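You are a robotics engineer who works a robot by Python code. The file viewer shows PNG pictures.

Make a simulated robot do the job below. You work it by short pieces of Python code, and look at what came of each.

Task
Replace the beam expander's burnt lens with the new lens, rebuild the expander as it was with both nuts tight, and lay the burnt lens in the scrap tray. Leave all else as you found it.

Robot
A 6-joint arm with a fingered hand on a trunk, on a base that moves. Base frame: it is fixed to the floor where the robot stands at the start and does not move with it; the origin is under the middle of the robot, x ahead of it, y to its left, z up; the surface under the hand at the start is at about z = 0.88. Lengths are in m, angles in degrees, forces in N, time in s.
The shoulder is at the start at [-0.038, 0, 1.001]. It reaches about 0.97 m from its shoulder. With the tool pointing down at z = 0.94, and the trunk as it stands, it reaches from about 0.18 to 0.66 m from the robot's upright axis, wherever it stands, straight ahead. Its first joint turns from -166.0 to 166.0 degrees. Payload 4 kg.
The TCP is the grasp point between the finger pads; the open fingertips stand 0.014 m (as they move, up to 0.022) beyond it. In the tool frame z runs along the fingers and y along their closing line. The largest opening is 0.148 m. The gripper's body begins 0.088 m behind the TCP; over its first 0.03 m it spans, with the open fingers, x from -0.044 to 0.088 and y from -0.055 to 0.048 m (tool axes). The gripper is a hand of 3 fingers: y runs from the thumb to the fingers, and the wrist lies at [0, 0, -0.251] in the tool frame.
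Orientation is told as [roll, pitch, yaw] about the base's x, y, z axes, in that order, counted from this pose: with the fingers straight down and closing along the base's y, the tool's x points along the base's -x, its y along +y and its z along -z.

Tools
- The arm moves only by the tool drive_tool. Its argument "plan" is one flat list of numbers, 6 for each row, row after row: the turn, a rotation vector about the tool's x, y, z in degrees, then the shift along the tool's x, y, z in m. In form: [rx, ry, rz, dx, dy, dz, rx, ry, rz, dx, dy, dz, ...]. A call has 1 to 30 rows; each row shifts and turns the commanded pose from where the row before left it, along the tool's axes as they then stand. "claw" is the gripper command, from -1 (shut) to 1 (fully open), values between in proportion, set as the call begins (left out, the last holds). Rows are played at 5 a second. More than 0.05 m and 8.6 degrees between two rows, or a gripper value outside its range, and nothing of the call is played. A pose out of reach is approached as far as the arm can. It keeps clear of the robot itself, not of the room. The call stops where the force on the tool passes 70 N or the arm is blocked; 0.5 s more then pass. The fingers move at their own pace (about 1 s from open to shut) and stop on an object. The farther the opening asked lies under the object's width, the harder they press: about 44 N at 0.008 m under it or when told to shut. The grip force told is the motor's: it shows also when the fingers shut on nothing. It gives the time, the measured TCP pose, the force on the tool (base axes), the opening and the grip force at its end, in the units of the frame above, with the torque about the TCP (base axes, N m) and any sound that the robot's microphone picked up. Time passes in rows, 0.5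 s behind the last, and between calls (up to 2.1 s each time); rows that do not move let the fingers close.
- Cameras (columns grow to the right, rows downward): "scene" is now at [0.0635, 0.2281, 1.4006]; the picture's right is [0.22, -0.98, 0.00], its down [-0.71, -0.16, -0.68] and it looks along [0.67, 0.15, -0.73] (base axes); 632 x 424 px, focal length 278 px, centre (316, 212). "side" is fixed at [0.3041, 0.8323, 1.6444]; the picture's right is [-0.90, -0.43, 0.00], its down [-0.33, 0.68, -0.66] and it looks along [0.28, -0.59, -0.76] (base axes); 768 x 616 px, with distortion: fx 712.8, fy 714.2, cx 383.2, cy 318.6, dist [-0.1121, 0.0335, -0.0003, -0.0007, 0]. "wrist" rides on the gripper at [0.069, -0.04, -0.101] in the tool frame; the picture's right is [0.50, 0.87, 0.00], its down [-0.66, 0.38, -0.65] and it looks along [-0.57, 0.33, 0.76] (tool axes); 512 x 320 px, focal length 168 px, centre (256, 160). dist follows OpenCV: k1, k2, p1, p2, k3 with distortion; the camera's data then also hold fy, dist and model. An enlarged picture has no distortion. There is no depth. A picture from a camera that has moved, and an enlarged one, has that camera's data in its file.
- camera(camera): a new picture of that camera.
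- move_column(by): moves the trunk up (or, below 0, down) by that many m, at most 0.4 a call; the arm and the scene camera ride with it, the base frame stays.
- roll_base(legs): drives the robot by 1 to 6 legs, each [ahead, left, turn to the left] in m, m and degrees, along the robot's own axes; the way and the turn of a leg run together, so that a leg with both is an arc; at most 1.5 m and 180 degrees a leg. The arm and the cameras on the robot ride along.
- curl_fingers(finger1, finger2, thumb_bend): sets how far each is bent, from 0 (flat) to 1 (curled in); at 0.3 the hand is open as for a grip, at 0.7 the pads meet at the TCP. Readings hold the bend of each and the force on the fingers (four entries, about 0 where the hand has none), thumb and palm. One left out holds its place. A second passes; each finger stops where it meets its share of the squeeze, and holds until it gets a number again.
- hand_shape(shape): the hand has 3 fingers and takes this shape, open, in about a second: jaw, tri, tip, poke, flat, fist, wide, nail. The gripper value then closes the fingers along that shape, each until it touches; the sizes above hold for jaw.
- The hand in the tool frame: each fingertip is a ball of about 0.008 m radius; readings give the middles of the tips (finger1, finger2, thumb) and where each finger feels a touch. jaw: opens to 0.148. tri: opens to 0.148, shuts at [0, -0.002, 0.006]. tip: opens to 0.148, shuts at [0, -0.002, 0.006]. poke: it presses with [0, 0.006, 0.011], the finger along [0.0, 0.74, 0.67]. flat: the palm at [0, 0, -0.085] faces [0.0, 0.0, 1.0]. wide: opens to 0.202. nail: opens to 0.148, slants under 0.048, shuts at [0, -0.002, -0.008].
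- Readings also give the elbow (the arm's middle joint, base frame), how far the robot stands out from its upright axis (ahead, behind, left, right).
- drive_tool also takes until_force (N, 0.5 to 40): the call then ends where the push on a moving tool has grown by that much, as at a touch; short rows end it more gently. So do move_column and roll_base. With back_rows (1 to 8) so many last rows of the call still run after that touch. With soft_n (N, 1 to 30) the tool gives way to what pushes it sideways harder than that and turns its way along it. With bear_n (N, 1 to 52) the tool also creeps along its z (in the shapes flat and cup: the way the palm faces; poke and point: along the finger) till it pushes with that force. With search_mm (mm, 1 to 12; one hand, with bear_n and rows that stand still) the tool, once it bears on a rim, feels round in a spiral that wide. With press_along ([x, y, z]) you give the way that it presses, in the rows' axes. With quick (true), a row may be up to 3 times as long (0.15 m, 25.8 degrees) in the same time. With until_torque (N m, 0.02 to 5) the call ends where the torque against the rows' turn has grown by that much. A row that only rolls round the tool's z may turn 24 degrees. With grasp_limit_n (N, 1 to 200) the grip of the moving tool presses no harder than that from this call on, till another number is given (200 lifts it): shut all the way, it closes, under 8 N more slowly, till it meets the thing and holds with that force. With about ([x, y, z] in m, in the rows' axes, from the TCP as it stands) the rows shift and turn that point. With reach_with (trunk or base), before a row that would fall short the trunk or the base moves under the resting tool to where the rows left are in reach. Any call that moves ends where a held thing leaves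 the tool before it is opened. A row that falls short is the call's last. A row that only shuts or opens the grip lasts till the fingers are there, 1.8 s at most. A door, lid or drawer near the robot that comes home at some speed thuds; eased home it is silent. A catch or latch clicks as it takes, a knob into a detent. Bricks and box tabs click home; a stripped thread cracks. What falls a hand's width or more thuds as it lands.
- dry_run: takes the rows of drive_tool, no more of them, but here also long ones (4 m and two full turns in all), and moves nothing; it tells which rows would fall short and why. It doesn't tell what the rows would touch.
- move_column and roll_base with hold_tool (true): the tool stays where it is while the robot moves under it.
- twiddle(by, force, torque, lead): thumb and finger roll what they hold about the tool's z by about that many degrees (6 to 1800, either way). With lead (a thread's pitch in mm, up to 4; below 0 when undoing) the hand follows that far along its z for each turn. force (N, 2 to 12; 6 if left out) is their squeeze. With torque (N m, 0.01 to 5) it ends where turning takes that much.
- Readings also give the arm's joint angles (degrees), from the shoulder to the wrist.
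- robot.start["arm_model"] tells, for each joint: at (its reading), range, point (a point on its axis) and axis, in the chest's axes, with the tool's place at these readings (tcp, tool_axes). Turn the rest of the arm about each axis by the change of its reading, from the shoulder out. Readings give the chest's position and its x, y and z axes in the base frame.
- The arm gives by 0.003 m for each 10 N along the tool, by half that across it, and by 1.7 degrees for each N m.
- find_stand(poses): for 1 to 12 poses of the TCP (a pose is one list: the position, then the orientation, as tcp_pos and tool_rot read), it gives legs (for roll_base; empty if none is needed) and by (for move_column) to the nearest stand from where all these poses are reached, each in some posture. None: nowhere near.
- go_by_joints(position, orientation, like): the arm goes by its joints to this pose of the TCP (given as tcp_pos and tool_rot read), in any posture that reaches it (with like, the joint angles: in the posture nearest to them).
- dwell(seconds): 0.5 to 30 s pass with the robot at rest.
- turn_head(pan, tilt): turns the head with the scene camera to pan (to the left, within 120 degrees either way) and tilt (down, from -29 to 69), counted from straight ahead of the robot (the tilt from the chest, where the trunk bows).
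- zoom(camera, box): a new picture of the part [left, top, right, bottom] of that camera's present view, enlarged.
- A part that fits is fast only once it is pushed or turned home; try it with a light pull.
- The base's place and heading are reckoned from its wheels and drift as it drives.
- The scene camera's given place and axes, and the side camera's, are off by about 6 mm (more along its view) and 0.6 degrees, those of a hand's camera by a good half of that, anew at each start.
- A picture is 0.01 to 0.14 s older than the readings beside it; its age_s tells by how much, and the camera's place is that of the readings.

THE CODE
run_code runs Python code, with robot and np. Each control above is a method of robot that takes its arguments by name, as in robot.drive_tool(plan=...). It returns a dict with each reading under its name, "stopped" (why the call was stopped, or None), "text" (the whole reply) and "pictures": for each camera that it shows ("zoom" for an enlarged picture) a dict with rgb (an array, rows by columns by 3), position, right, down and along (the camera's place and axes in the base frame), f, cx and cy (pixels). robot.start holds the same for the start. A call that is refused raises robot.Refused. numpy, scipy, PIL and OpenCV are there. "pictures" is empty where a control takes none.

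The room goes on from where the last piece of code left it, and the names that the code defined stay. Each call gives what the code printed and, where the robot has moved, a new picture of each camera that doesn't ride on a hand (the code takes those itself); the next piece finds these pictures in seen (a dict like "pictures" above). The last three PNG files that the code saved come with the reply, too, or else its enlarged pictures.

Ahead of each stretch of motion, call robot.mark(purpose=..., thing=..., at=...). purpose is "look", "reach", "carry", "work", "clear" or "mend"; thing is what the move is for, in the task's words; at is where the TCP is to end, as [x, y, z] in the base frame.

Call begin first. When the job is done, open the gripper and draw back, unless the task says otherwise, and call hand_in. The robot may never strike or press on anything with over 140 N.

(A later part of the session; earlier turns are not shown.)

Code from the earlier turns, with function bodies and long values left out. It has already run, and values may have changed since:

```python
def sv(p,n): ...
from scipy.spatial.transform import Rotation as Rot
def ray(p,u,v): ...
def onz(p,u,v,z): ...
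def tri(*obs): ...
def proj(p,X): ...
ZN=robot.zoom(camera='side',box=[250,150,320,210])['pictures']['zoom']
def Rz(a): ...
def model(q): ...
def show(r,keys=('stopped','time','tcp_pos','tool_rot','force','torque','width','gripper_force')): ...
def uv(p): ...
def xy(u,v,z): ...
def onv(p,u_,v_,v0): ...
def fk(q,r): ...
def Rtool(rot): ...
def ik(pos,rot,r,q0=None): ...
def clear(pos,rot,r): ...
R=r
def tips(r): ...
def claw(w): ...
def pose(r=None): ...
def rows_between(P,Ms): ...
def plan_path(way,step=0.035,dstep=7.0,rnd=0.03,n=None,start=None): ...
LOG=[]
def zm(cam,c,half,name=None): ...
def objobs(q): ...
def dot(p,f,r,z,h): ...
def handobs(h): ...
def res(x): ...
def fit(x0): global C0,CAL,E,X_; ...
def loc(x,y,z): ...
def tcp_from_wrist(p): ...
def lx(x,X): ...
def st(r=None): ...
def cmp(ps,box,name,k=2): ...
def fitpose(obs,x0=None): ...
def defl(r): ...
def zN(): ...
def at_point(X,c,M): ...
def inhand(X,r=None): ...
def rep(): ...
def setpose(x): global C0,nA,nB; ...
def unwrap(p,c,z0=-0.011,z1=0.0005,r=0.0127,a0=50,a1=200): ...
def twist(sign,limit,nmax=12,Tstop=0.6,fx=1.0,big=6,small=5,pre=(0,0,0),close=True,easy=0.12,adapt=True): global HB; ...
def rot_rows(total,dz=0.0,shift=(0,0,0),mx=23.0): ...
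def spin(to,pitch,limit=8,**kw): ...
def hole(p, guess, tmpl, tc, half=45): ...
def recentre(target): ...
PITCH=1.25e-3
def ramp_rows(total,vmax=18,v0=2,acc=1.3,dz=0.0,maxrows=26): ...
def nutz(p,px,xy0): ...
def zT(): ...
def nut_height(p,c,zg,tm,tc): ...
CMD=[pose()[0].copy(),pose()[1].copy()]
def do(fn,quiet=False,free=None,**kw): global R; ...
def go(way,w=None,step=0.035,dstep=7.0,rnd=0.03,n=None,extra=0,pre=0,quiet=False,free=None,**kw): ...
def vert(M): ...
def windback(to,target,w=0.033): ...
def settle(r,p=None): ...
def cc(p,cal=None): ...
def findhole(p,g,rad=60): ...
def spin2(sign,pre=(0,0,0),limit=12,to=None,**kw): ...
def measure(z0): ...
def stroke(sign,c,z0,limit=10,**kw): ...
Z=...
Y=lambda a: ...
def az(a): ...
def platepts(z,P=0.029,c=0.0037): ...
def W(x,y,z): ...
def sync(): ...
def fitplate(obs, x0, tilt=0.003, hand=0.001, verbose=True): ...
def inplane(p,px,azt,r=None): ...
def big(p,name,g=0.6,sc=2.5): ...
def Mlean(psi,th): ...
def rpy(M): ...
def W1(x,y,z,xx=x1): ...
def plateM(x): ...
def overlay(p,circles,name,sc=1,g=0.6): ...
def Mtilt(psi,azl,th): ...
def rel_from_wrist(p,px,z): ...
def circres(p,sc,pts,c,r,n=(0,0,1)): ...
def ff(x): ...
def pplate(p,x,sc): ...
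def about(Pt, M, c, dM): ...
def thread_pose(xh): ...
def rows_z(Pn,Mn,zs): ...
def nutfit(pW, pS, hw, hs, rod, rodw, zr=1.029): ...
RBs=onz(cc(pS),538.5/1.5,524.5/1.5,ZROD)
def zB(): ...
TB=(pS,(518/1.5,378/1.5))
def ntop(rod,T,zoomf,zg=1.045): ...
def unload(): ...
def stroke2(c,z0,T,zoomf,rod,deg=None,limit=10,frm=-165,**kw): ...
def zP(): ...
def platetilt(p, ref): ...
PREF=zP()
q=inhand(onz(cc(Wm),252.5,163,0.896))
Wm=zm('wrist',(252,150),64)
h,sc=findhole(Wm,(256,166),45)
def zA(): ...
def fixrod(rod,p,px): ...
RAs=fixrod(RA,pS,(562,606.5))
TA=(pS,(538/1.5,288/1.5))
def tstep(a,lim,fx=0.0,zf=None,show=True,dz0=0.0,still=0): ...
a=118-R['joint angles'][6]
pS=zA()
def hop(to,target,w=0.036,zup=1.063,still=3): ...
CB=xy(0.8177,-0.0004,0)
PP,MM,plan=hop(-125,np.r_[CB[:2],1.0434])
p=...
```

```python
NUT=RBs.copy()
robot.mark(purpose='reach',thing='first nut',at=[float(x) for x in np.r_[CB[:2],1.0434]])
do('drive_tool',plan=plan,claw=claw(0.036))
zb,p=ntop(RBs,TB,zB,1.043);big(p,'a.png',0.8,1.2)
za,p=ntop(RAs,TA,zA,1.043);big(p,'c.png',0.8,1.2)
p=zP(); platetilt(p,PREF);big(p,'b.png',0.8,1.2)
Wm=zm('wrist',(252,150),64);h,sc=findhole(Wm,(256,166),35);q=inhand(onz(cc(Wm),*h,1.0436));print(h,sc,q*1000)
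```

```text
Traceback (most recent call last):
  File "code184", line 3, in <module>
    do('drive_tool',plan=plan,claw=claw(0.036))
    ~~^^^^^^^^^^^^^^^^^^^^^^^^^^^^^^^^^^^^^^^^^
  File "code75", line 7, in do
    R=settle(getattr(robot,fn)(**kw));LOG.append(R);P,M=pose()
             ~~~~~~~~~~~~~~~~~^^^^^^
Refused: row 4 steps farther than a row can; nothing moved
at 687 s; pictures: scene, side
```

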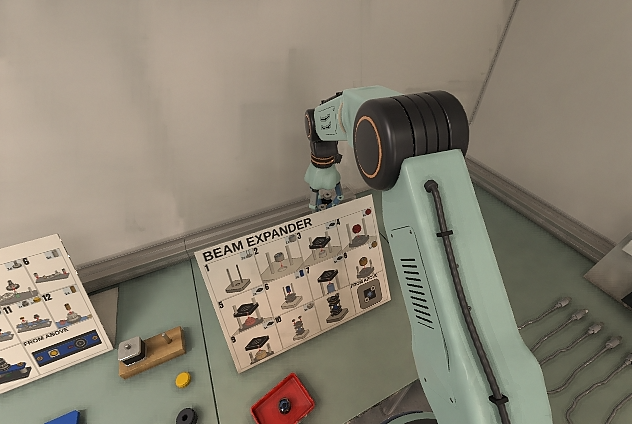

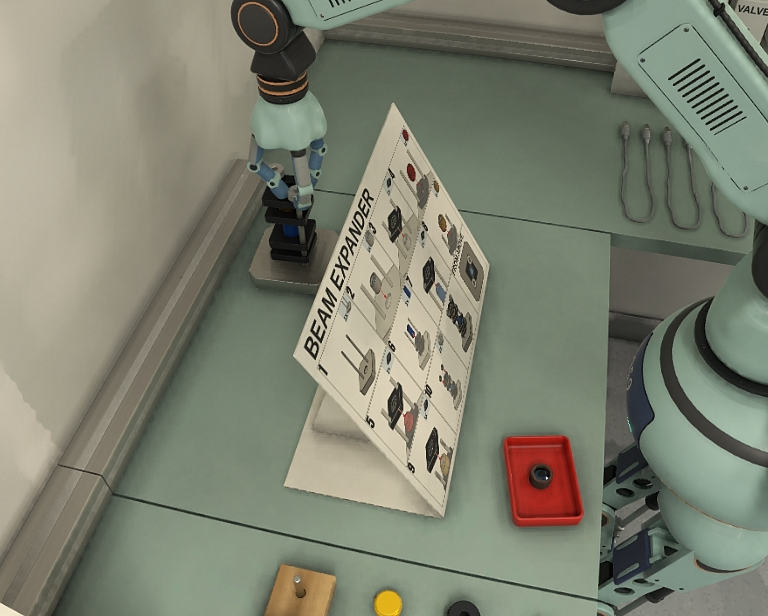

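```python
do('drive_tool',plan=plan,claw=claw(0.036),quick=True)
zb,p=ntop(RBs,TB,zB,1.043);big(p,'a.png',0.8,1.2)
za,p=ntop(RAs,TA,zA,1.043);big(p,'c.png',0.8,1.2)
p=zP(); platetilt(p,PREF);big(p,'b.png',0.8,1.2)
Wm=zm('wrist',(252,150),64);h,sc=findhole(Wm,(256,166),35);q=inhand(onz(cc(Wm),*h,1.0436));print(h,sc,q*1000)
```

```text
stop None | t 692.1 | uvz [ 0.8183 -0.0011  1.044 ] rot [ 0.   0.1 38.4] F [0.3, -0.5, 0.2] T [-0.01, 0.01, -0.01] w 0.0362 g 0.0 ff [0.0, 0.0, 0.1, 0.1, 0.0, 0.0] bend [0.61, 0.61, 0.6] tips [[0.0223, 0.0124, 0.0054], [-0.022, 0.0136, 0.0059], [0.0006, -0.0263, 0.0054]] J [11.9, 48.0, 0.0, 56.2, 0.9, 71.9, -127.4] chest [0.1427 0.1322 1.1689]
   nut top 1.04305 match 0.99 px [351.3 285.3] side miss 2.2
   nut top 1.0424 match 0.99 px [365.7 345.7] side miss -1.8
   plate (right mm, up mm, match) {'farleft': (0.6, -0.06, 0.96), 'nearleft': (0.81, 0.07, 0.83), 'nearright': (0.25, 0.35, 1.0), 'recess': (0.16, 0.04, 0.25), 'p3': (0.13, -0.13, 1.0)}
(np.int64(260), np.int64(168)) 0.92 [1.1161 1.0984 0.4453]
at 692 s; pictures: scene, side, a.png, c.png, b.png
```

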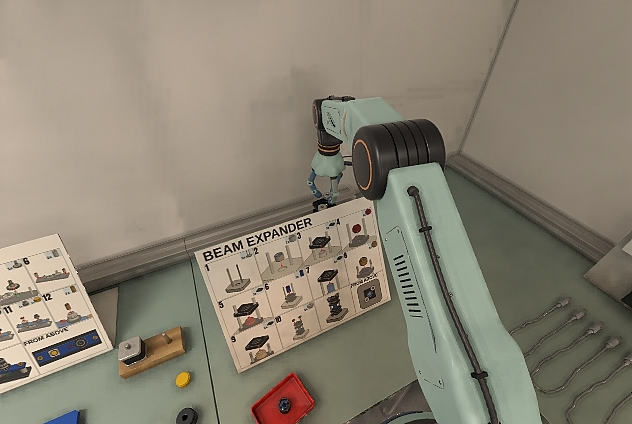

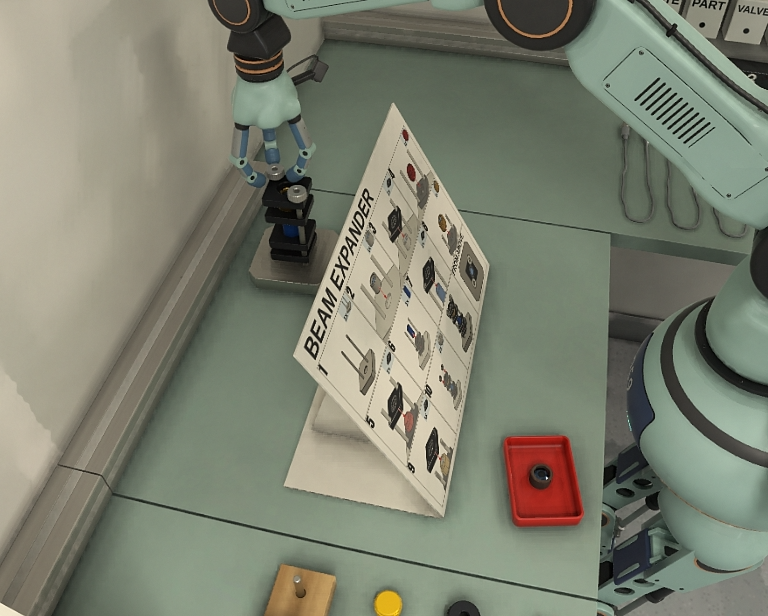

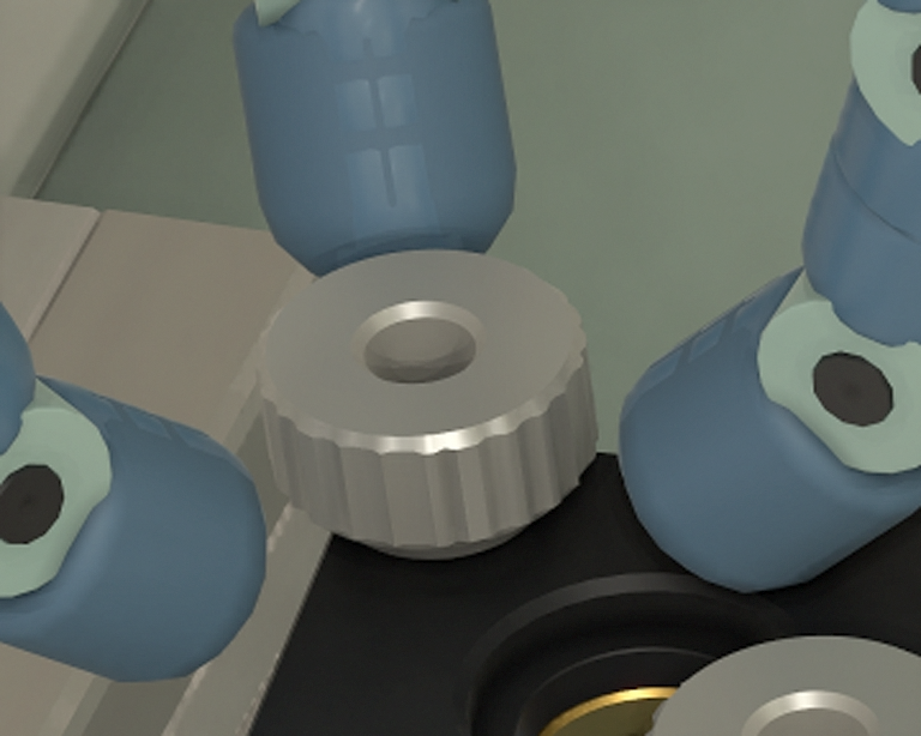

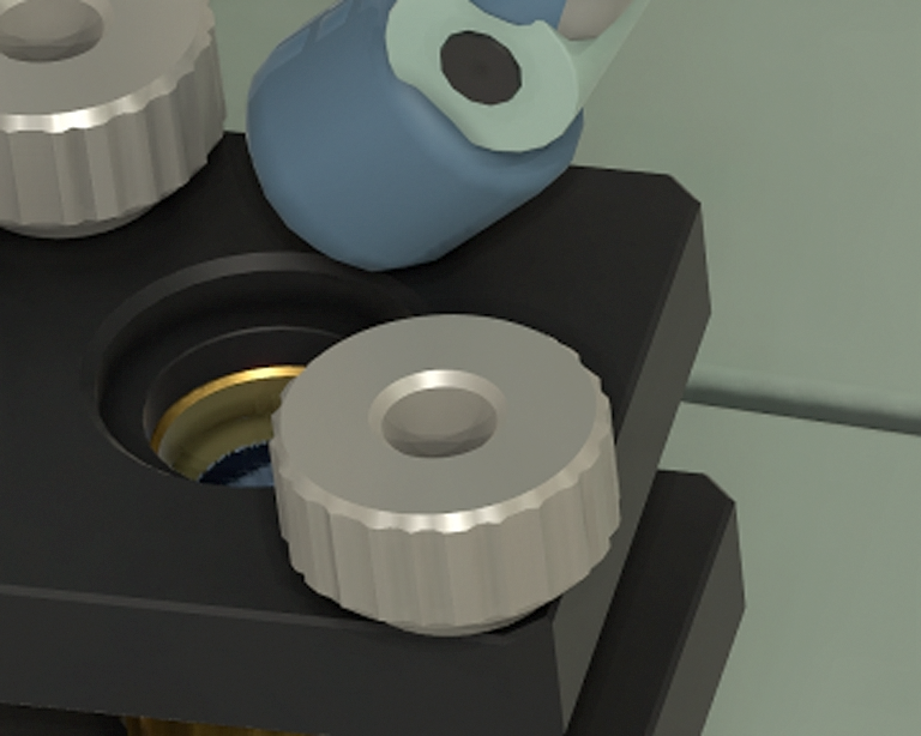

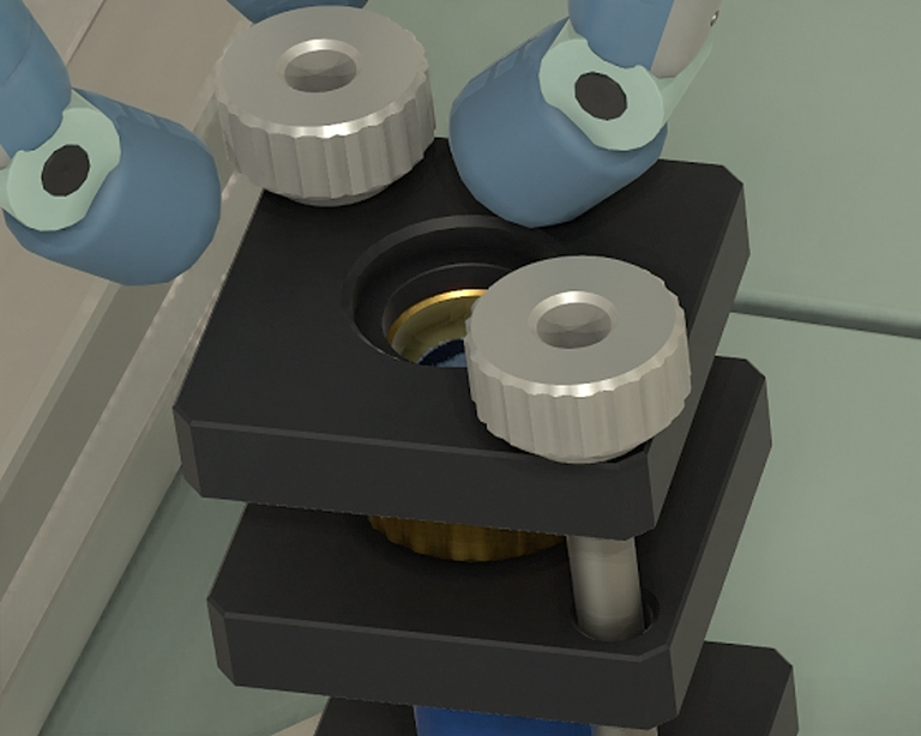

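```python
robot.mark(purpose='work',thing='first nut',at=[float(x) for x in np.r_[CB[:2],1.0432]])
spin2(1,pre=(0.0005,0.0005,0.0001),limit=16,to=-5,until_torque=0.12);st()
zb,p=ntop(RBs,TB,zB,1.043);big(p,'a.png',0.8,1.2)
za,p=ntop(RAs,TA,zA,1.043)
p=zP(); platetilt(p,PREF);big(p,'b.png',0.8,1.2)
```

```text
yaw -84.3 nut [-1.3  0.4  5.9] Ftool [ 1.2 -0.5  0.3] Tz 0.06 Tnut 0.06 ff [10.2, 9.4, 0.0, 0.1, 8.2, 0.0] g 11.0 d [0.4, 0.2, 0.2] r [18.1, 17.7, 17.7] z [0.0047, 0.0048, 0.0049] b [0.65, 0.65, 0.64] None
stop None | t 696.0 | uvz [0.8171 0.0007 1.0416] rot [ -0.   -0.1 -84.3] F [-0.6, 1.1, -0.3] T [0.0, -0.01, 0.06] w 0.0237 g 11.0 ff [10.2, 9.4, 0.0, 0.1, 8.2, 0.0] bend [0.65, 0.65, 0.64] tips [[0.0155, 0.0094, 0.0047], [-0.0154, 0.0087, 0.0048], [0.0002, -0.0177, 0.0049]] J [11.8, 47.6, 0.0, 57.2, 0.8, 71.1, -4.8] chest [0.1429 0.1326 1.1689]
   > touch: [[0.0105, 0.0069, 0.0053], [-0.0111, 0.0069, 0.0049], [-0.0003, -0.0122, 0.0046]]
   nut top 1.0426 match 1.0 px [351.3 288.9] side miss 1.6
   nut top 1.0424 match 0.99 px [365.7 345.8] side miss -1.8
   plate (right mm, up mm, match) {'farleft': (0.73, 0.05, 0.95), 'nearleft': (0.74, 0.01, 0.85), 'nearright': (0.67, 0.03, 1.0), 'recess': (0.44, 0.01, 0.25), 'p3': (0.11, -0.08, 1.0)}
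at 696 s; pictures: scene, side, a.png, b.png
```

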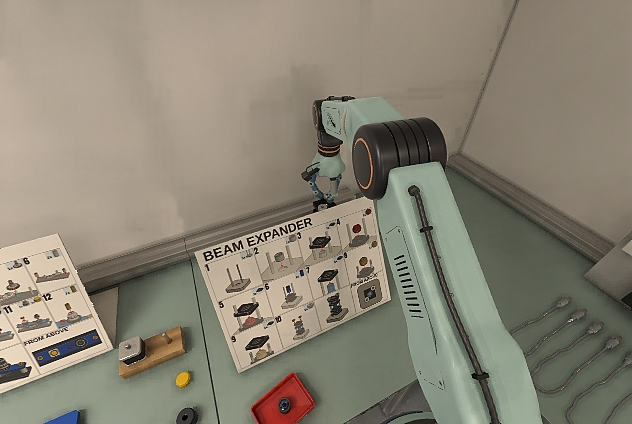

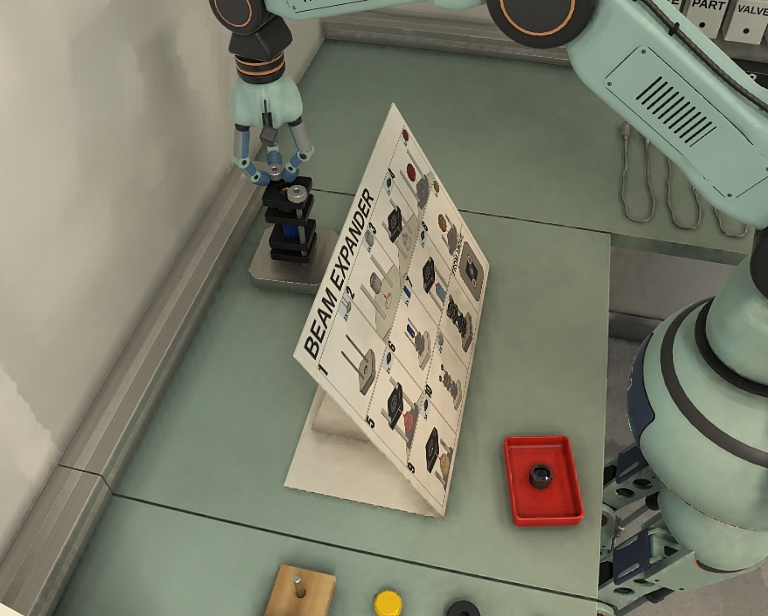

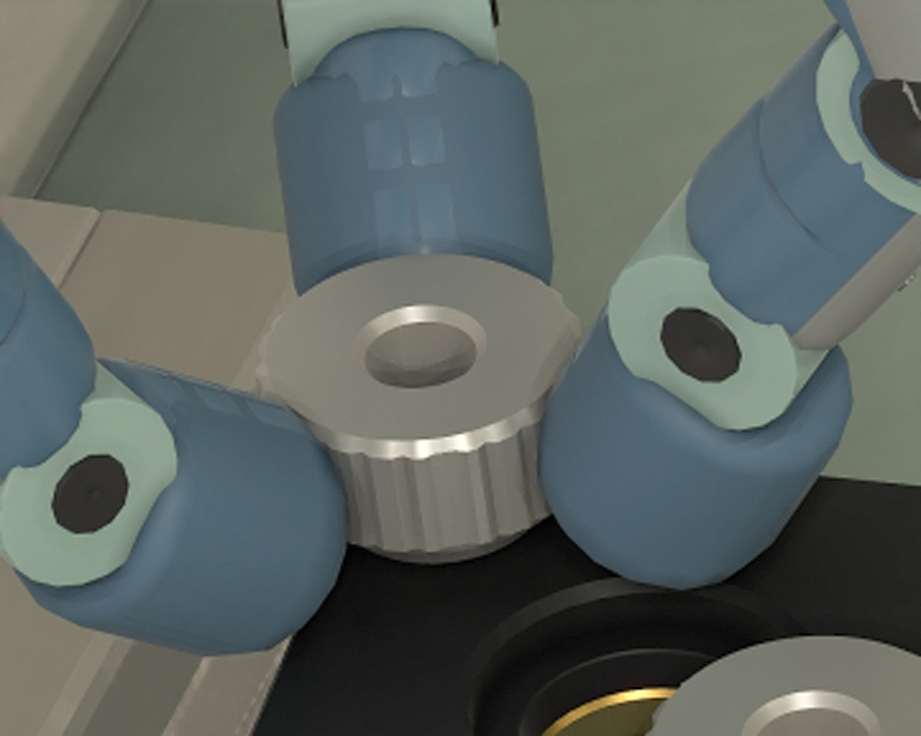

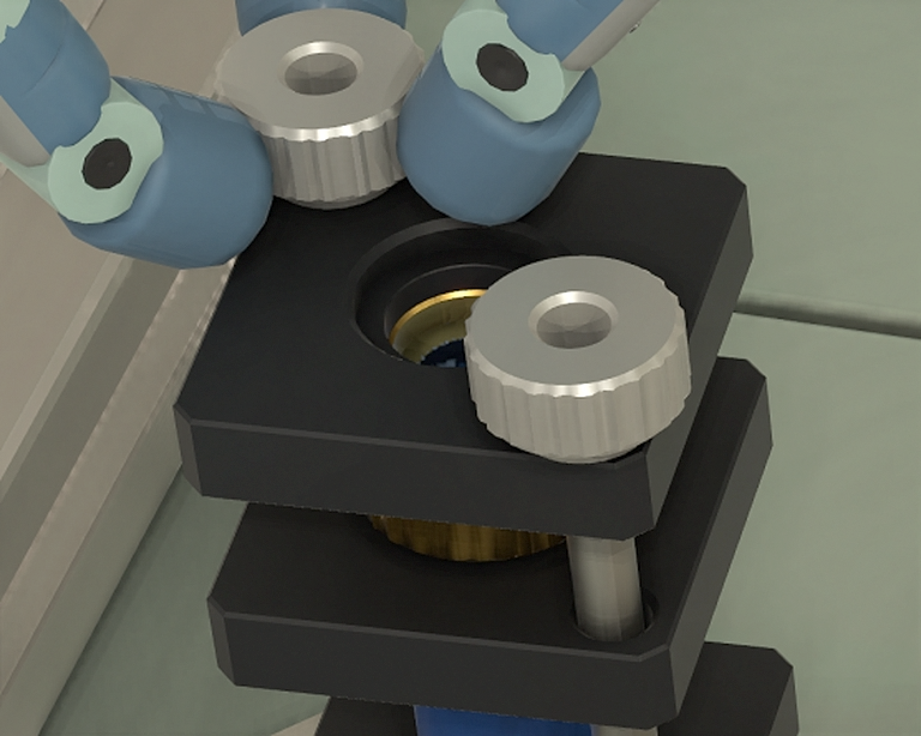

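```python
HB=[]
for i in range(8):
    T=tstep(8,22,zf=zB,dz0=-0.00015)
    if T>0.14: break
za,p=ntop(RAs,TA,zA,1.043)
p=zP(); platetilt(p,PREF);big(p,'b.png',0.8,1.2)
```

```text
J7 3.0 T 0.03 Ft [ 2.4 -0.7  0. ] ff [15.9, 14.3] 13.1 g 22.2 d [0.4, 0.2, 0.0] r [18.1, 17.7, 16.6] tz [4.7, 4.8, 5.2] z 1.0421  []
J7 10.7 T 0.02 Ft [ 3.2 -2.6  0.8] ff [18.6, 17.0] 18.0 g 22.0 d [-1.6, 1.1, 0.0] r [17.8, 17.8, 16.6] tz [4.8, 4.5, 5.2] z 1.0419  []
J7 19.1 T 0.05 Ft [-0.  -2.   0.1] ff [16.8, 17.0] 15.5 g 15.3 d [-0.3, 1.1, 0.0] r [18.2, 17.8, 16.6] tz [5.4, 4.5, 5.2] z 1.0422  []
J7 26.8 T 0.01 Ft [ 0.5 -0.2  0.5] ff [18.1, 17.7] 14.9 g 21.5 d [-0.3, 0.7, 0.0] r [18.2, 18.2, 16.6] tz [5.4, 5.1, 5.2] z 1.0433  []
J7 35.2 T 0.02 Ft [1.7 2.6 0.7] ff [14.6, 13.7] 10.0 g 19.9 d [-0.3, 0.6, 0.0] r [18.2, 19.0, 16.6] tz [5.4, 5.7, 5.2] z 1.0438  []
J7 43.0 T 0.05 Ft [0.5 0.7 3.1] ff [19.5, 18.0] 15.3 g 21.8 d [-0.3, 0.6, -0.1] r [18.2, 19.0, 15.8] tz [5.4, 5.7, 4.7] z 1.0437  []
J7 51.3 T 0.07 Ft [1.8 1.1 1.9] ff [18.5, 17.6] 14.4 g 22.2 d [-0.3, 0.6, -0.1] r [18.2, 19.0, 15.8] tz [5.4, 5.7, 4.7] z 1.0431  []
J7 59.0 T 0.07 Ft [ 2.4 -0.6  2.2] ff [20.0, 18.1] 16.0 g 21.3 d [-0.3, 0.1, -0.1] r [18.2, 18.2, 15.8] tz [5.4, 5.5, 4.7] z 1.0434  []
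   nut top 1.0424 match 0.99 px [365.7 345.6] side miss -1.8
   plate (right mm, up mm, match) {'farleft': (0.71, -0.05, 0.96), 'nearleft': (0.72, 0.03, 0.85), 'nearright': (0.62, 0.01, 1.0), 'recess': (-5.52, 0.99, 0.28), 'p3': (0.17, -0.18, 1.0)}
at 702 s; pictures: scene, side, b.png
```

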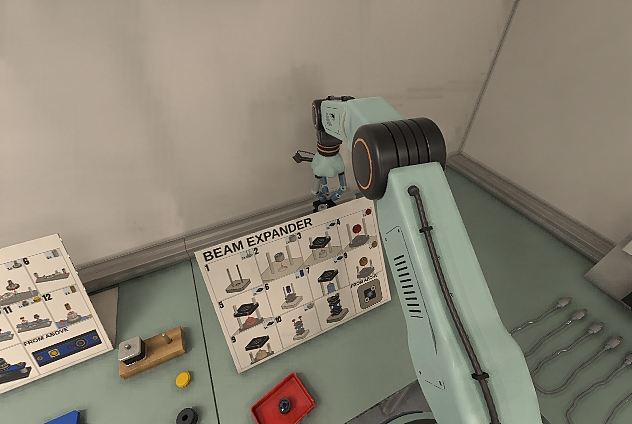

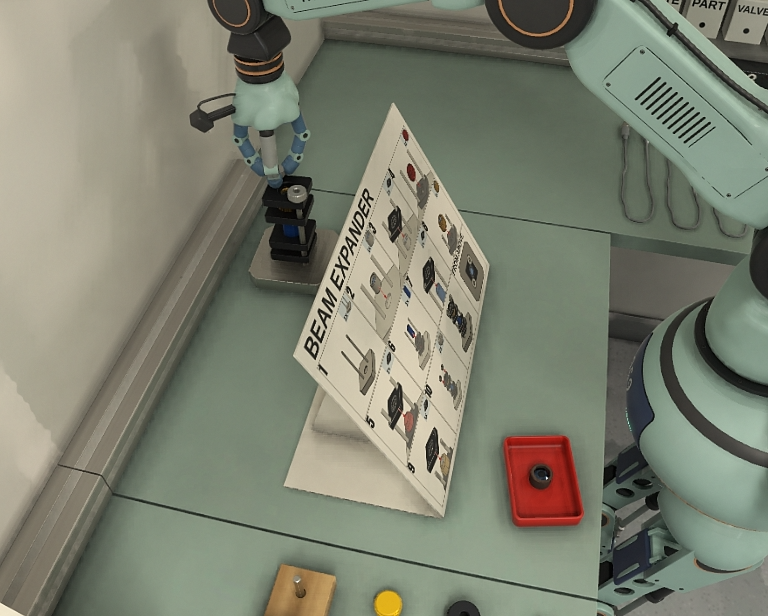

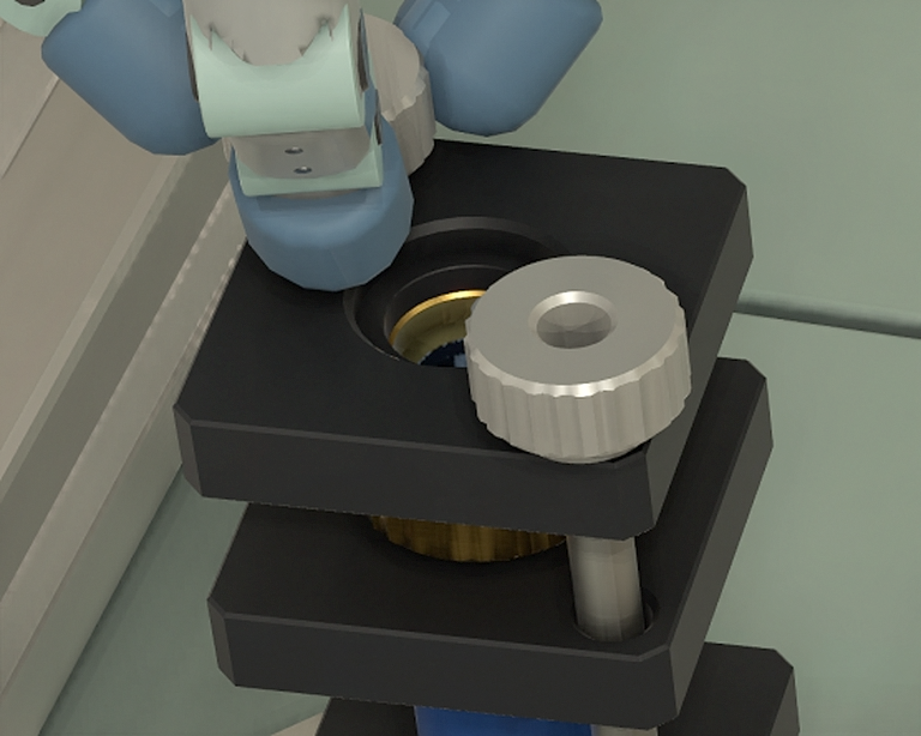

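```python
for i in range(7):
    T=tstep(8,22,zf=zB)
    if T>0.16: break
zb,p=ntop(RBs,TB,zB,1.043);big(p,'a.png',0.8,1.2)
za,p=ntop(RAs,TA,zA,1.043)
p=zP(); platetilt(p,PREF);big(p,'b.png',0.8,1.2)
```

```text
J7 67.2 T 0.06 Ft [ 1.5 -1.3  0.7] ff [16.0, 15.3] 12.9 g 19.8 d [-0.3, 0.7, -0.1] r [18.2, 19.1, 17.4] tz [5.4, 5.7, 5.6] z 1.0434  []
J7 75.2 T 0.06 Ft [ 1.7  0.3 -0.1] ff [16.2, 14.6] 11.1 g 21.1 d [-0.3, 0.7, -0.1] r [18.2, 19.1, 17.4] tz [5.4, 5.7, 5.6] z 1.043  []
J7 83.1 T 0.08 Ft [1.8 0.7 2.3] ff [15.9, 13.9] 10.1 g 20.8 d [-0.3, 0.7, -0.1] r [18.2, 19.1, 17.4] tz [5.4, 5.7, 5.6] z 1.0437  []
J7 91.0 T 0.05 Ft [-0.   0.6  0.6] ff [16.2, 16.1] 12.2 g 21.1 d [-0.3, 0.7, -0.1] r [18.2, 19.1, 17.4] tz [5.4, 5.7, 5.6] z 1.0429  []
J7 99.2 T 0.05 Ft [ 2.2  0.3 -0.1] ff [17.1, 15.6] 11.8 g 21.0 d [-0.3, 0.7, -0.1] r [18.2, 19.1, 17.4] tz [5.4, 5.7, 5.6] z 1.043  []
J7 107.2 T 0.04 Ft [ 3.4 -0.   1.1] ff [20.8, 18.4] 15.2 g 21.8 d [-0.3, 0.1, 0.2] r [18.2, 18.2, 15.8] tz [5.4, 5.1, 4.5] z 1.0427  []
J7 115.3 T 0.1 Ft [-0.3 -0.4  0.5] ff [15.7, 15.8] 10.8 g 20.6 d [-0.3, -0.1, 0.5] r [18.2, 18.8, 16.6] tz [5.4, 5.5, 5.1] z 1.0431  []
   nut top 1.0422 match 0.99 px [351.3 292.3] side miss 1.1
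   nut top 1.0424 match 0.99 px [365.7 345.7] side miss -1.8
   plate (right mm, up mm, match) {'farleft': (0.56, -0.92, 0.95), 'nearleft': (0.77, -0.03, 0.84), 'nearright': (-0.09, 0.01, 1.0), 'recess': (-0.05, -0.53, 0.21), 'p3': (0.08, -0.98, 1.0)}
at 707 s; pictures: scene, side, a.png, b.png
```

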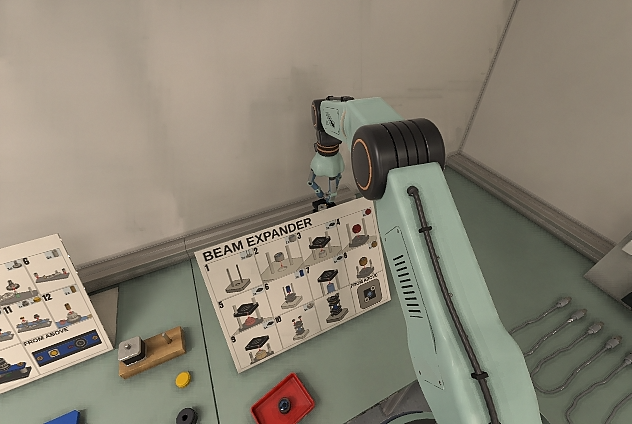

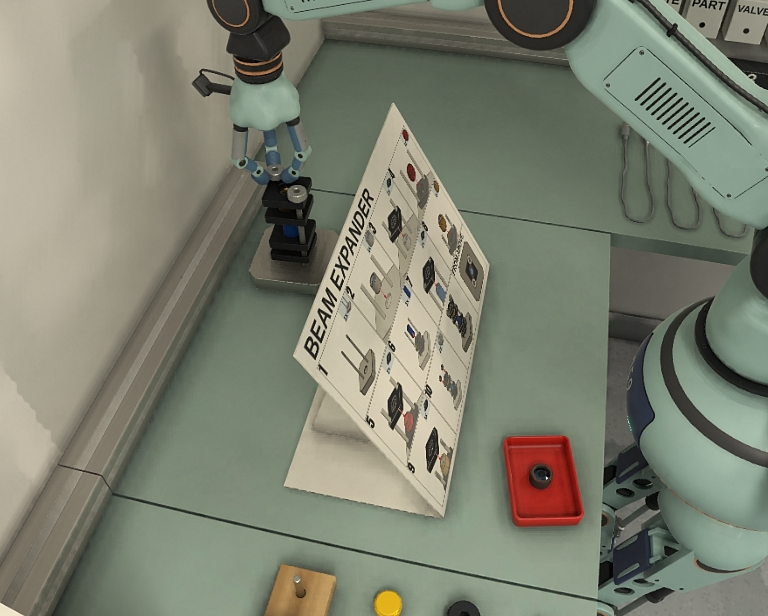

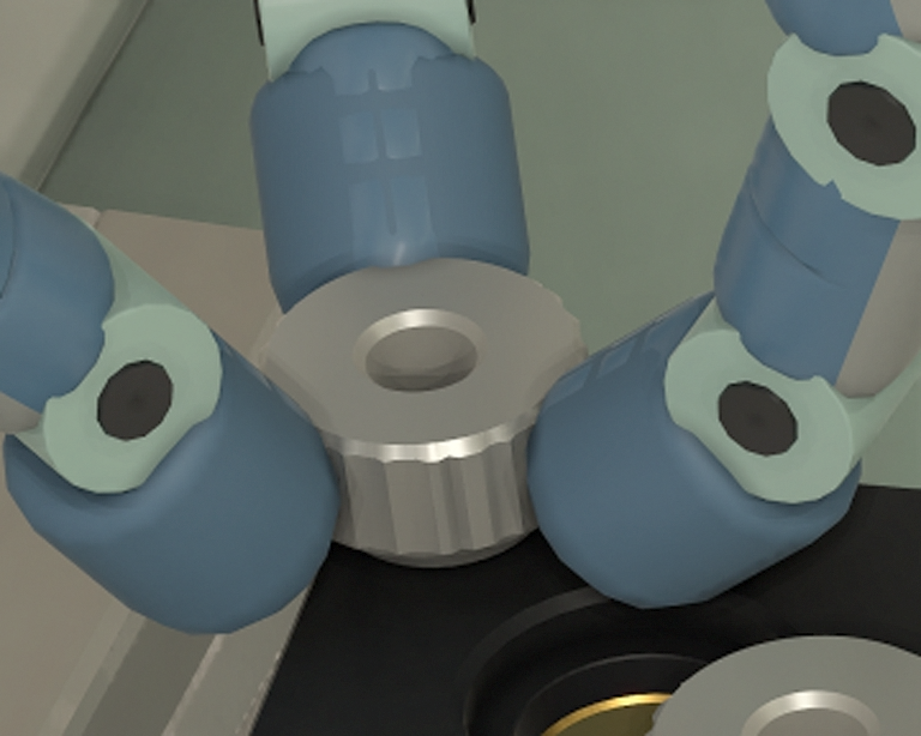

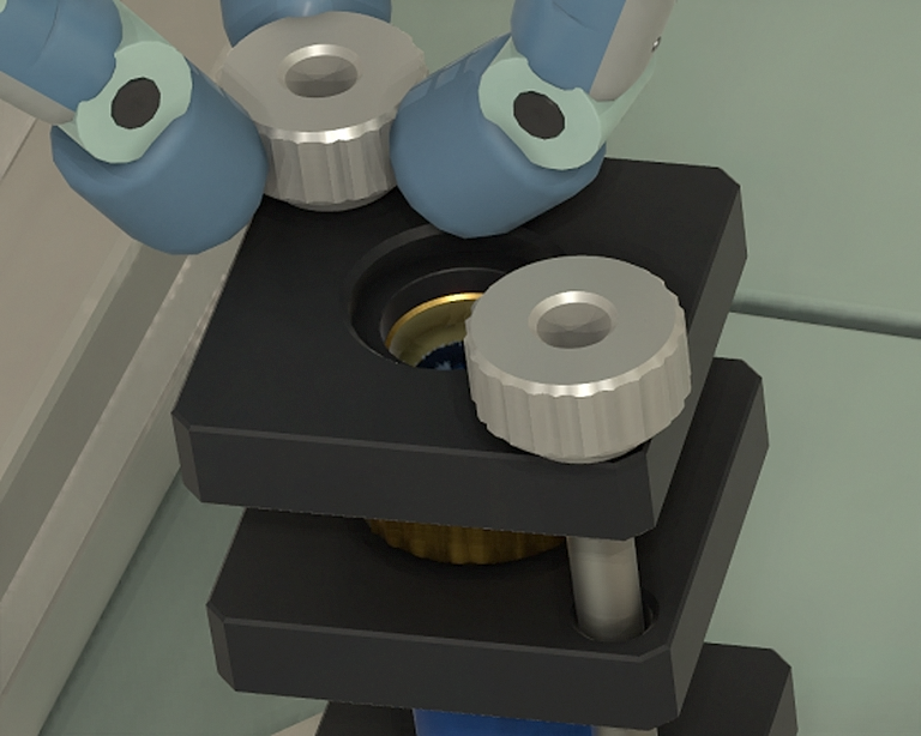

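```python
PP1=zP()
for i in range(7):
    T=tstep(7,24,zf=zB)
    if T>0.22: break
za,p=ntop(RAs,TA,zA,1.043)
p=zP(); platetilt(p,PREF);big(p,'b.png',0.8,1.2)
pp=zm('side',(290,225),60);big(pp,'c.png',0.7,1.3)
```

```text
J7 122.2 T 0.1 Ft [1.3 1.1 0.4] ff [22.1, 21.2] 17.1 g 24.2 d [-0.3, -0.5, -0.2] r [18.2, 16.8, 16.2] tz [5.4, 4.9, 3.7] z 1.0428  []
J7 129.0 T 0.07 Ft [0.5 1.6 0.7] ff [22.0, 22.0] 16.7 g 24.4 d [-0.3, -0.8, -0.2] r [18.2, 19.2, 16.2] tz [5.4, 4.5, 3.7] z 1.0426  []
J7 136.2 T 0.09 Ft [ 1.1 -1.1  0.2] ff [22.2, 20.8] 17.7 g 24.0 d [-0.3, -1.2, -0.2] r [18.2, 17.9, 16.2] tz [5.4, 4.9, 3.7] z 1.0425  []
J7 142.9 T 0.08 Ft [ 1.6 -2.5  0. ] ff [22.3, 20.8] 18.0 g 23.8 d [-0.3, 0.3, -0.2] r [18.2, 17.1, 16.2] tz [5.4, 5.6, 3.7] z 1.0421  []
J7 149.9 T 0.07 Ft [ 1.3 -1.  -0.5] ff [22.7, 21.1] 17.7 g 24.0 d [-0.3, -1.3, -0.2] r [18.2, 17.9, 16.2] tz [5.4, 4.2, 3.7] z 1.0422  []
J7 157.1 T 0.12 Ft [ 1.1 -0.9  0.8] ff [22.9, 21.1] 17.5 g 24.1 d [-0.3, -1.3, -0.2] r [18.2, 17.9, 16.2] tz [5.4, 4.2, 3.7] z 1.043  []
J7 163.8 T 0.07 Ft [ 0.8  0.1 -0.6] ff [22.8, 21.6] 17.1 g 23.4 d [-0.3, -1.3, -0.2] r [18.2, 17.9, 16.2] tz [5.4, 4.2, 3.7] z 1.0426  []
   nut top 1.0424 match 0.99 px [365.7 345.6] side miss -1.8
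   plate (right mm, up mm, match) {'farleft': (0.55, -1.11, 0.95), 'nearleft': (0.72, 0.0, 0.86), 'nearright': (-0.26, -0.07, 1.0), 'recess': (-0.37, -0.74, 0.64), 'p3': (0.07, -1.14, 0.99)}
at 711 s; pictures: scene, side, b.png, c.png
```

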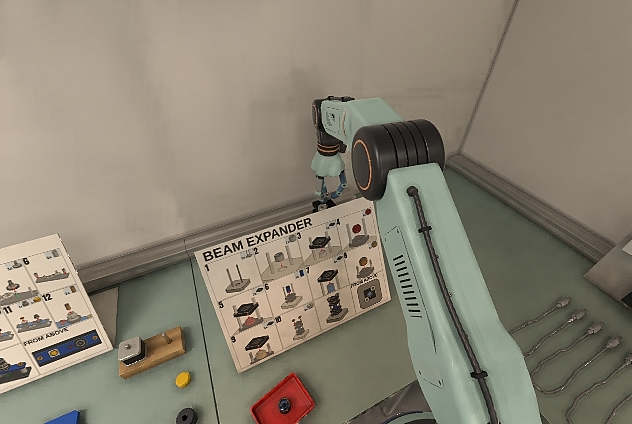

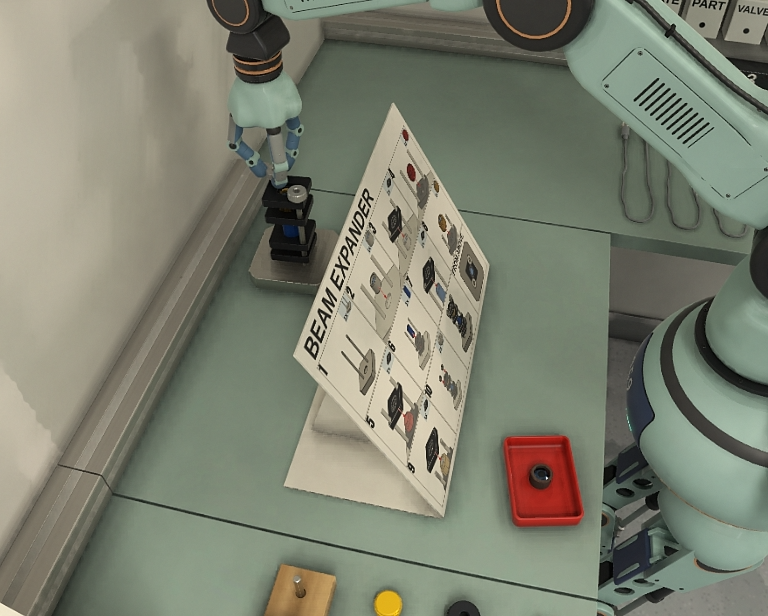

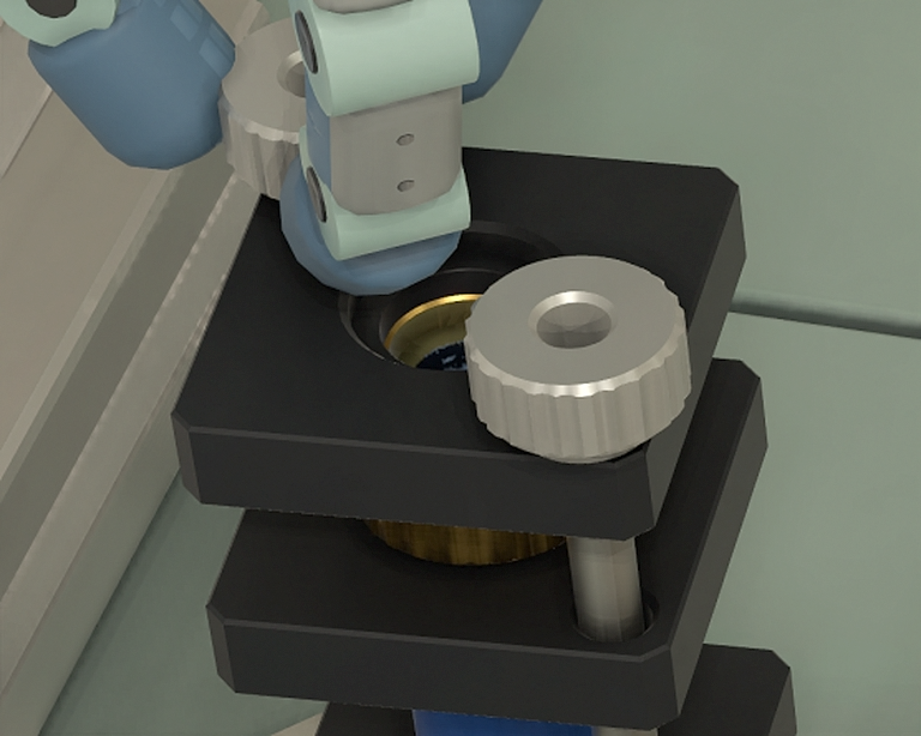

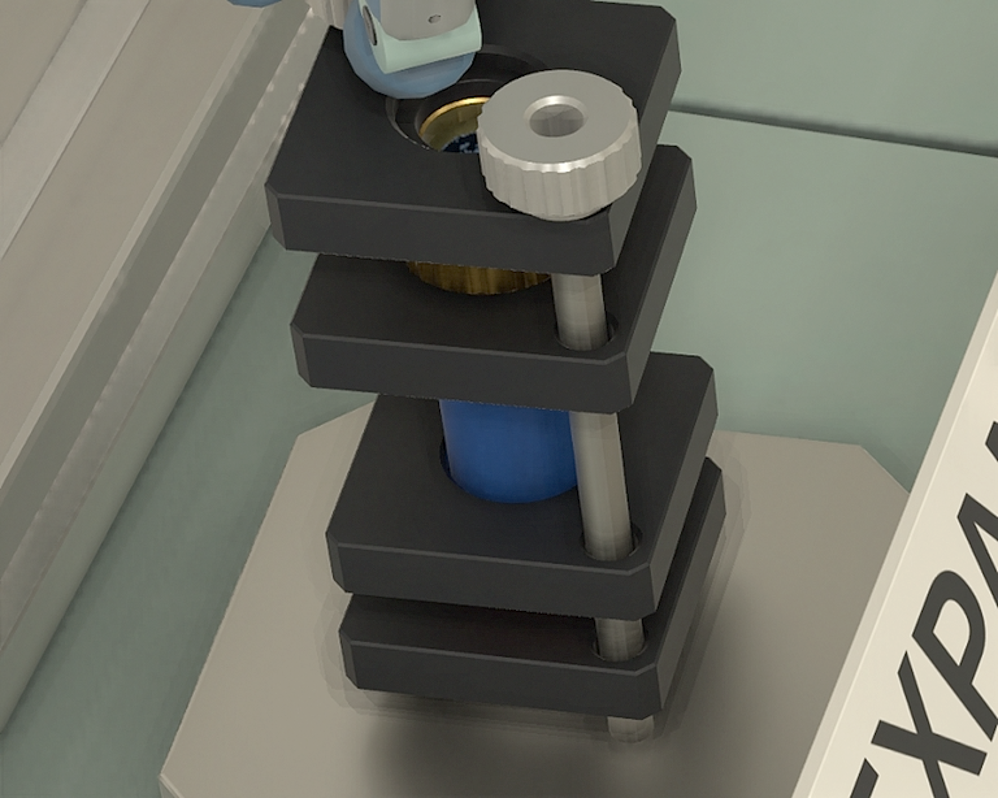

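```python
def ispic(v): return isinstance(v,dict) and 'rgb' in v
for k,v in list(globals().items()):
    if ispic(v):
        print(k,v.get('cam'),v['rgb'].shape,round(v['f']),(round(v['cx']),round(v['cy'])),(v.get('R') or {}).get('time'))
    elif isinstance(v,(list,tuple)) and len(v) and any(ispic(x) for x in v):
        print('list',k,len(v),[ (x.get('cam'),round(x['f']),(x.get('R') or {}).get('time')) for x in v if ispic(x)][:3])
print(len(LOG),[ (r['time'],list(r['pictures'].keys())) for r in LOG[:5]])
```

```text
p side (614, 768, 3) 6735 (1299, 1480) 710.7
S0 scene (424, 632, 3) 278 (316, 212) None
D0 side (616, 768, 3) 713 (383, 319) None
Z side (614, 768, 3) 7149 (1377, 1806) None
ZA side (614, 768, 3) 2890 (765, 690) None
ZN side (614, 768, 3) 7160 (1377, 1707) None
ZB side (614, 768, 3) 4833 (1019, 774) None
ZL side (614, 768, 3) 6654 (2062, -200) None
H1 side (614, 768, 3) 2095 (165, 963) 8.7
S1 scene (424, 632, 3) 278 (316, 212) 8.7
D1 None (616, 768, 3) 713 (383, 319) None
SN scene (424, 632, 3) 1675 (247, 254) 8.7
WN wrist (320, 512, 3) 1010 (729, 151) 8.7
W2 wrist (320, 512, 3) 168 (256, 160) 11.6
W2z wrist (320, 512, 3) 537 (256, 416) 11.6
D2z side (614, 768, 3) 2506 (682, 926) 11.6
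Wa wrist (320, 512, 3) 671 (320, 520) 11.6
Wb wrist (320, 512, 3) 596 (270, 196) 11.6
Sa scene (424, 632, 3) 1638 (234, 400) 11.6
Wc wrist (320, 512, 3) 671 (272, 200) 14.0
Dc side (614, 768, 3) 5368 (1107, 1372) 14.0
w0 None (320, 512, 3) 168 (256, 160) None
Wd wrist (320, 512, 3) 671 (272, 200) 15.1
We wrist (320, 512, 3) 671 (272, 200) 56.4
De side (614, 768, 3) 5368 (1107, 1372) 56.4
Df side (614, 768, 3) 4133 (757, 1590) 56.4
Sf scene (424, 632, 3) 879 (51, 345) 56.4
Dg side (614, 768, 3) 5368 (1107, 1372) 59.8
Dh side (614, 768, 3) 4517 (978, 776) 59.8
Dg2 side (614, 768, 3) 5368 (1107, 1372) 62.3
Dh2 side (614, 768, 3) 4517 (978, 776) 62.3
Wg wrist (320, 512, 3) 389 (265, 183) 62.3
Sg scene (424, 632, 3) 2185 (245, 346) 62.3
Dh3 side (614, 768, 3) 4517 (978, 776) 66.4
Dg3 side (614, 768, 3) 5368 (1107, 1372) 66.4
ZN2 side (614, 768, 3) 7160 (1377, 1707) None
Wh wrist (320, 512, 3) 716 (273, 309) 71.3
Wi wrist (320, 512, 3) 671 (320, 520) 71.3
ZN3 side (614, 768, 3) 7160 (1377, 1707) None
Wj wrist (320, 512, 3) 671 (272, 200) 79.0
ZN4 side (614, 768, 3) 7160 (1377, 1707) None
Sh scene (424, 632, 3) 2931 (1011, -1263) 80.7
Si scene (424, 632, 3) 2442 (61, -227) 80.7
Dh4 side (614, 768, 3) 4517 (978, 776) 80.7
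ZN5 side (614, 768, 3) 7160 (1377, 1707) None
Wk wrist (320, 512, 3) 994 (280, 219) 80.7
ZN6 side (614, 768, 3) 7160 (1377, 1707) None
Dh5 side (614, 768, 3) 4517 (978, 776) 90.0
Dk side (614, 768, 3) 4268 (949, 1295) 90.0
Wl wrist (320, 512, 3) 215 (256, 122) 90.0
Sk scene (424, 632, 3) 2442 (237, 405) 90.0
Wm wrist (320, 512, 3) 671 (272, 200) 692.1
ZN7 side (614, 768, 3) 7160 (1377, 1707) None
ZN8 side (614, 768, 3) 7160 (1377, 1707) None
ZN9 side (614, 768, 3) 7160 (1377, 1707) None
Dh6 side (614, 768, 3) 4517 (978, 776) 110.9
list ZS 2 [('side', 7160, None), ('side', 7160, None)]
ZN10 side (614, 768, 3) 7160 (1377, 1707) None
Dh7 side (614, 768, 3) 4517 (978, 776) 120.0
ZN11 side (614, 768, 3) 7160 (1377, 1707) None
ZN12 side (614, 768, 3) 7160 (1377, 1707) None
ZN13 side (614, 768, 3) 7160 (1377, 1707) None
ZB2 side (614, 768, 3) 7160 (1377, 1707) None
Z0 side (614, 768, 3) 7160 (1377, 1707) None
Z1 side (614, 768, 3) 7160 (1377, 1707) None
Z2 side (614, 768, 3) 7160 (1377, 1707) None
Z3 side (614, 768, 3) 7160 (1377, 1707) None
Z4 side (614, 768, 3) 7160 (1377, 1707) None
Z5 side (614, 768, 3) 7160 (1377, 1707) None
Z6 side (614, 768, 3) 7160 (1377, 1707) None
ZR side (614, 768, 3) 7160 (1377, 1707) None
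Zp side (614, 768, 3) 5321 (1692, -510) 260.2
WnB wrist (320, 512, 3) 671 (272, 200) 261.5
ZnB side (614, 768, 3) 6652 (2017, -714) 265.1
Dh8 side (614, 768, 3) 4517 (978, 776) 284.1
ZA2 side (614, 768, 3) 7160 (1377, 1707) None
Wm0 wrist (320, 512, 3) 671 (272, 200) 293.9
Dh9 side (614, 768, 3) 4517 (978, 776) 295.9
list TM 2 [('side', 7160, None)]
WnA wrist (320, 512, 3) 671 (272, 200) 336.1
p0 wrist (320, 512, 3) 537 (269, 128) 628.9
pS side (614, 768, 3) 10411 (1636, 2221) 682.3
pw wrist (320, 512, 3) 168 (256, 160) 402.3
pW wrist (320, 512, 3) 671 (272, 240) 666.1
pS2 side (614, 768, 3) 6783 (1256, 1076) 507.5
pS3 side (614, 768, 3) 4517 (978, 776) 567.5
pW2 wrist (320, 512, 3) 671 (264, 328) 341.8
pP side (614, 768, 3) 5394 (1436, 601) 371.1
p4 wrist (320, 512, 3) 429 (261, 186) 354.3
pL side (614, 768, 3) 9053 (1546, 1180) 431.6
pT side (614, 768, 3) 3766 (-476, -558) 447.6
pZ scene (424, 632, 3) 1735 (522, -867) 447.6
pN side (614, 768, 3) 10411 (3007, -478) 457.5
pR side (614, 768, 3) 9053 (1546, 1180) 457.5
pT2 side (614, 768, 3) 3766 (-476, -558) 463.7
pR2 side (614, 768, 3) 9053 (1546, 1180) 482.6
pf wrist (320, 512, 3) 429 (261, 186) 372.4
pn side (614, 768, 3) 5893 (1867, -774) 567.5
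list TB 2 [('side', 10411, 585.9)]
PREF side (614, 768, 3) 6735 (1299, 1480) 612.2
pa side (614, 768, 3) 5871 (1939, -889) 630.5
ps None (616, 768, 3) 713 (383, 319) None
list TA 2 [('side', 10411, 638.0)]
PP1 side (614, 768, 3) 6735 (1299, 1480) 706.9
pp side (614, 768, 3) 4510 (978, 902) 710.7
311 [(11.6, []), (14.0, []), (15.1, []), (56.4, []), (57.2, [])]
at 711 s; pictures: none, as the robot has not moved
```

```python
big(ZN,'a.png',0.7,1.5)
cur=robot.zoom(camera='side',box=[250,150,320,210])['pictures']['zoom'];cur['cam']='side'
big(cur,'b.png',0.7,1.5)
big(Z,'c.png',0.7,1.5)
```

```text
at 711 s; pictures: a.png, b.png, c.png
```

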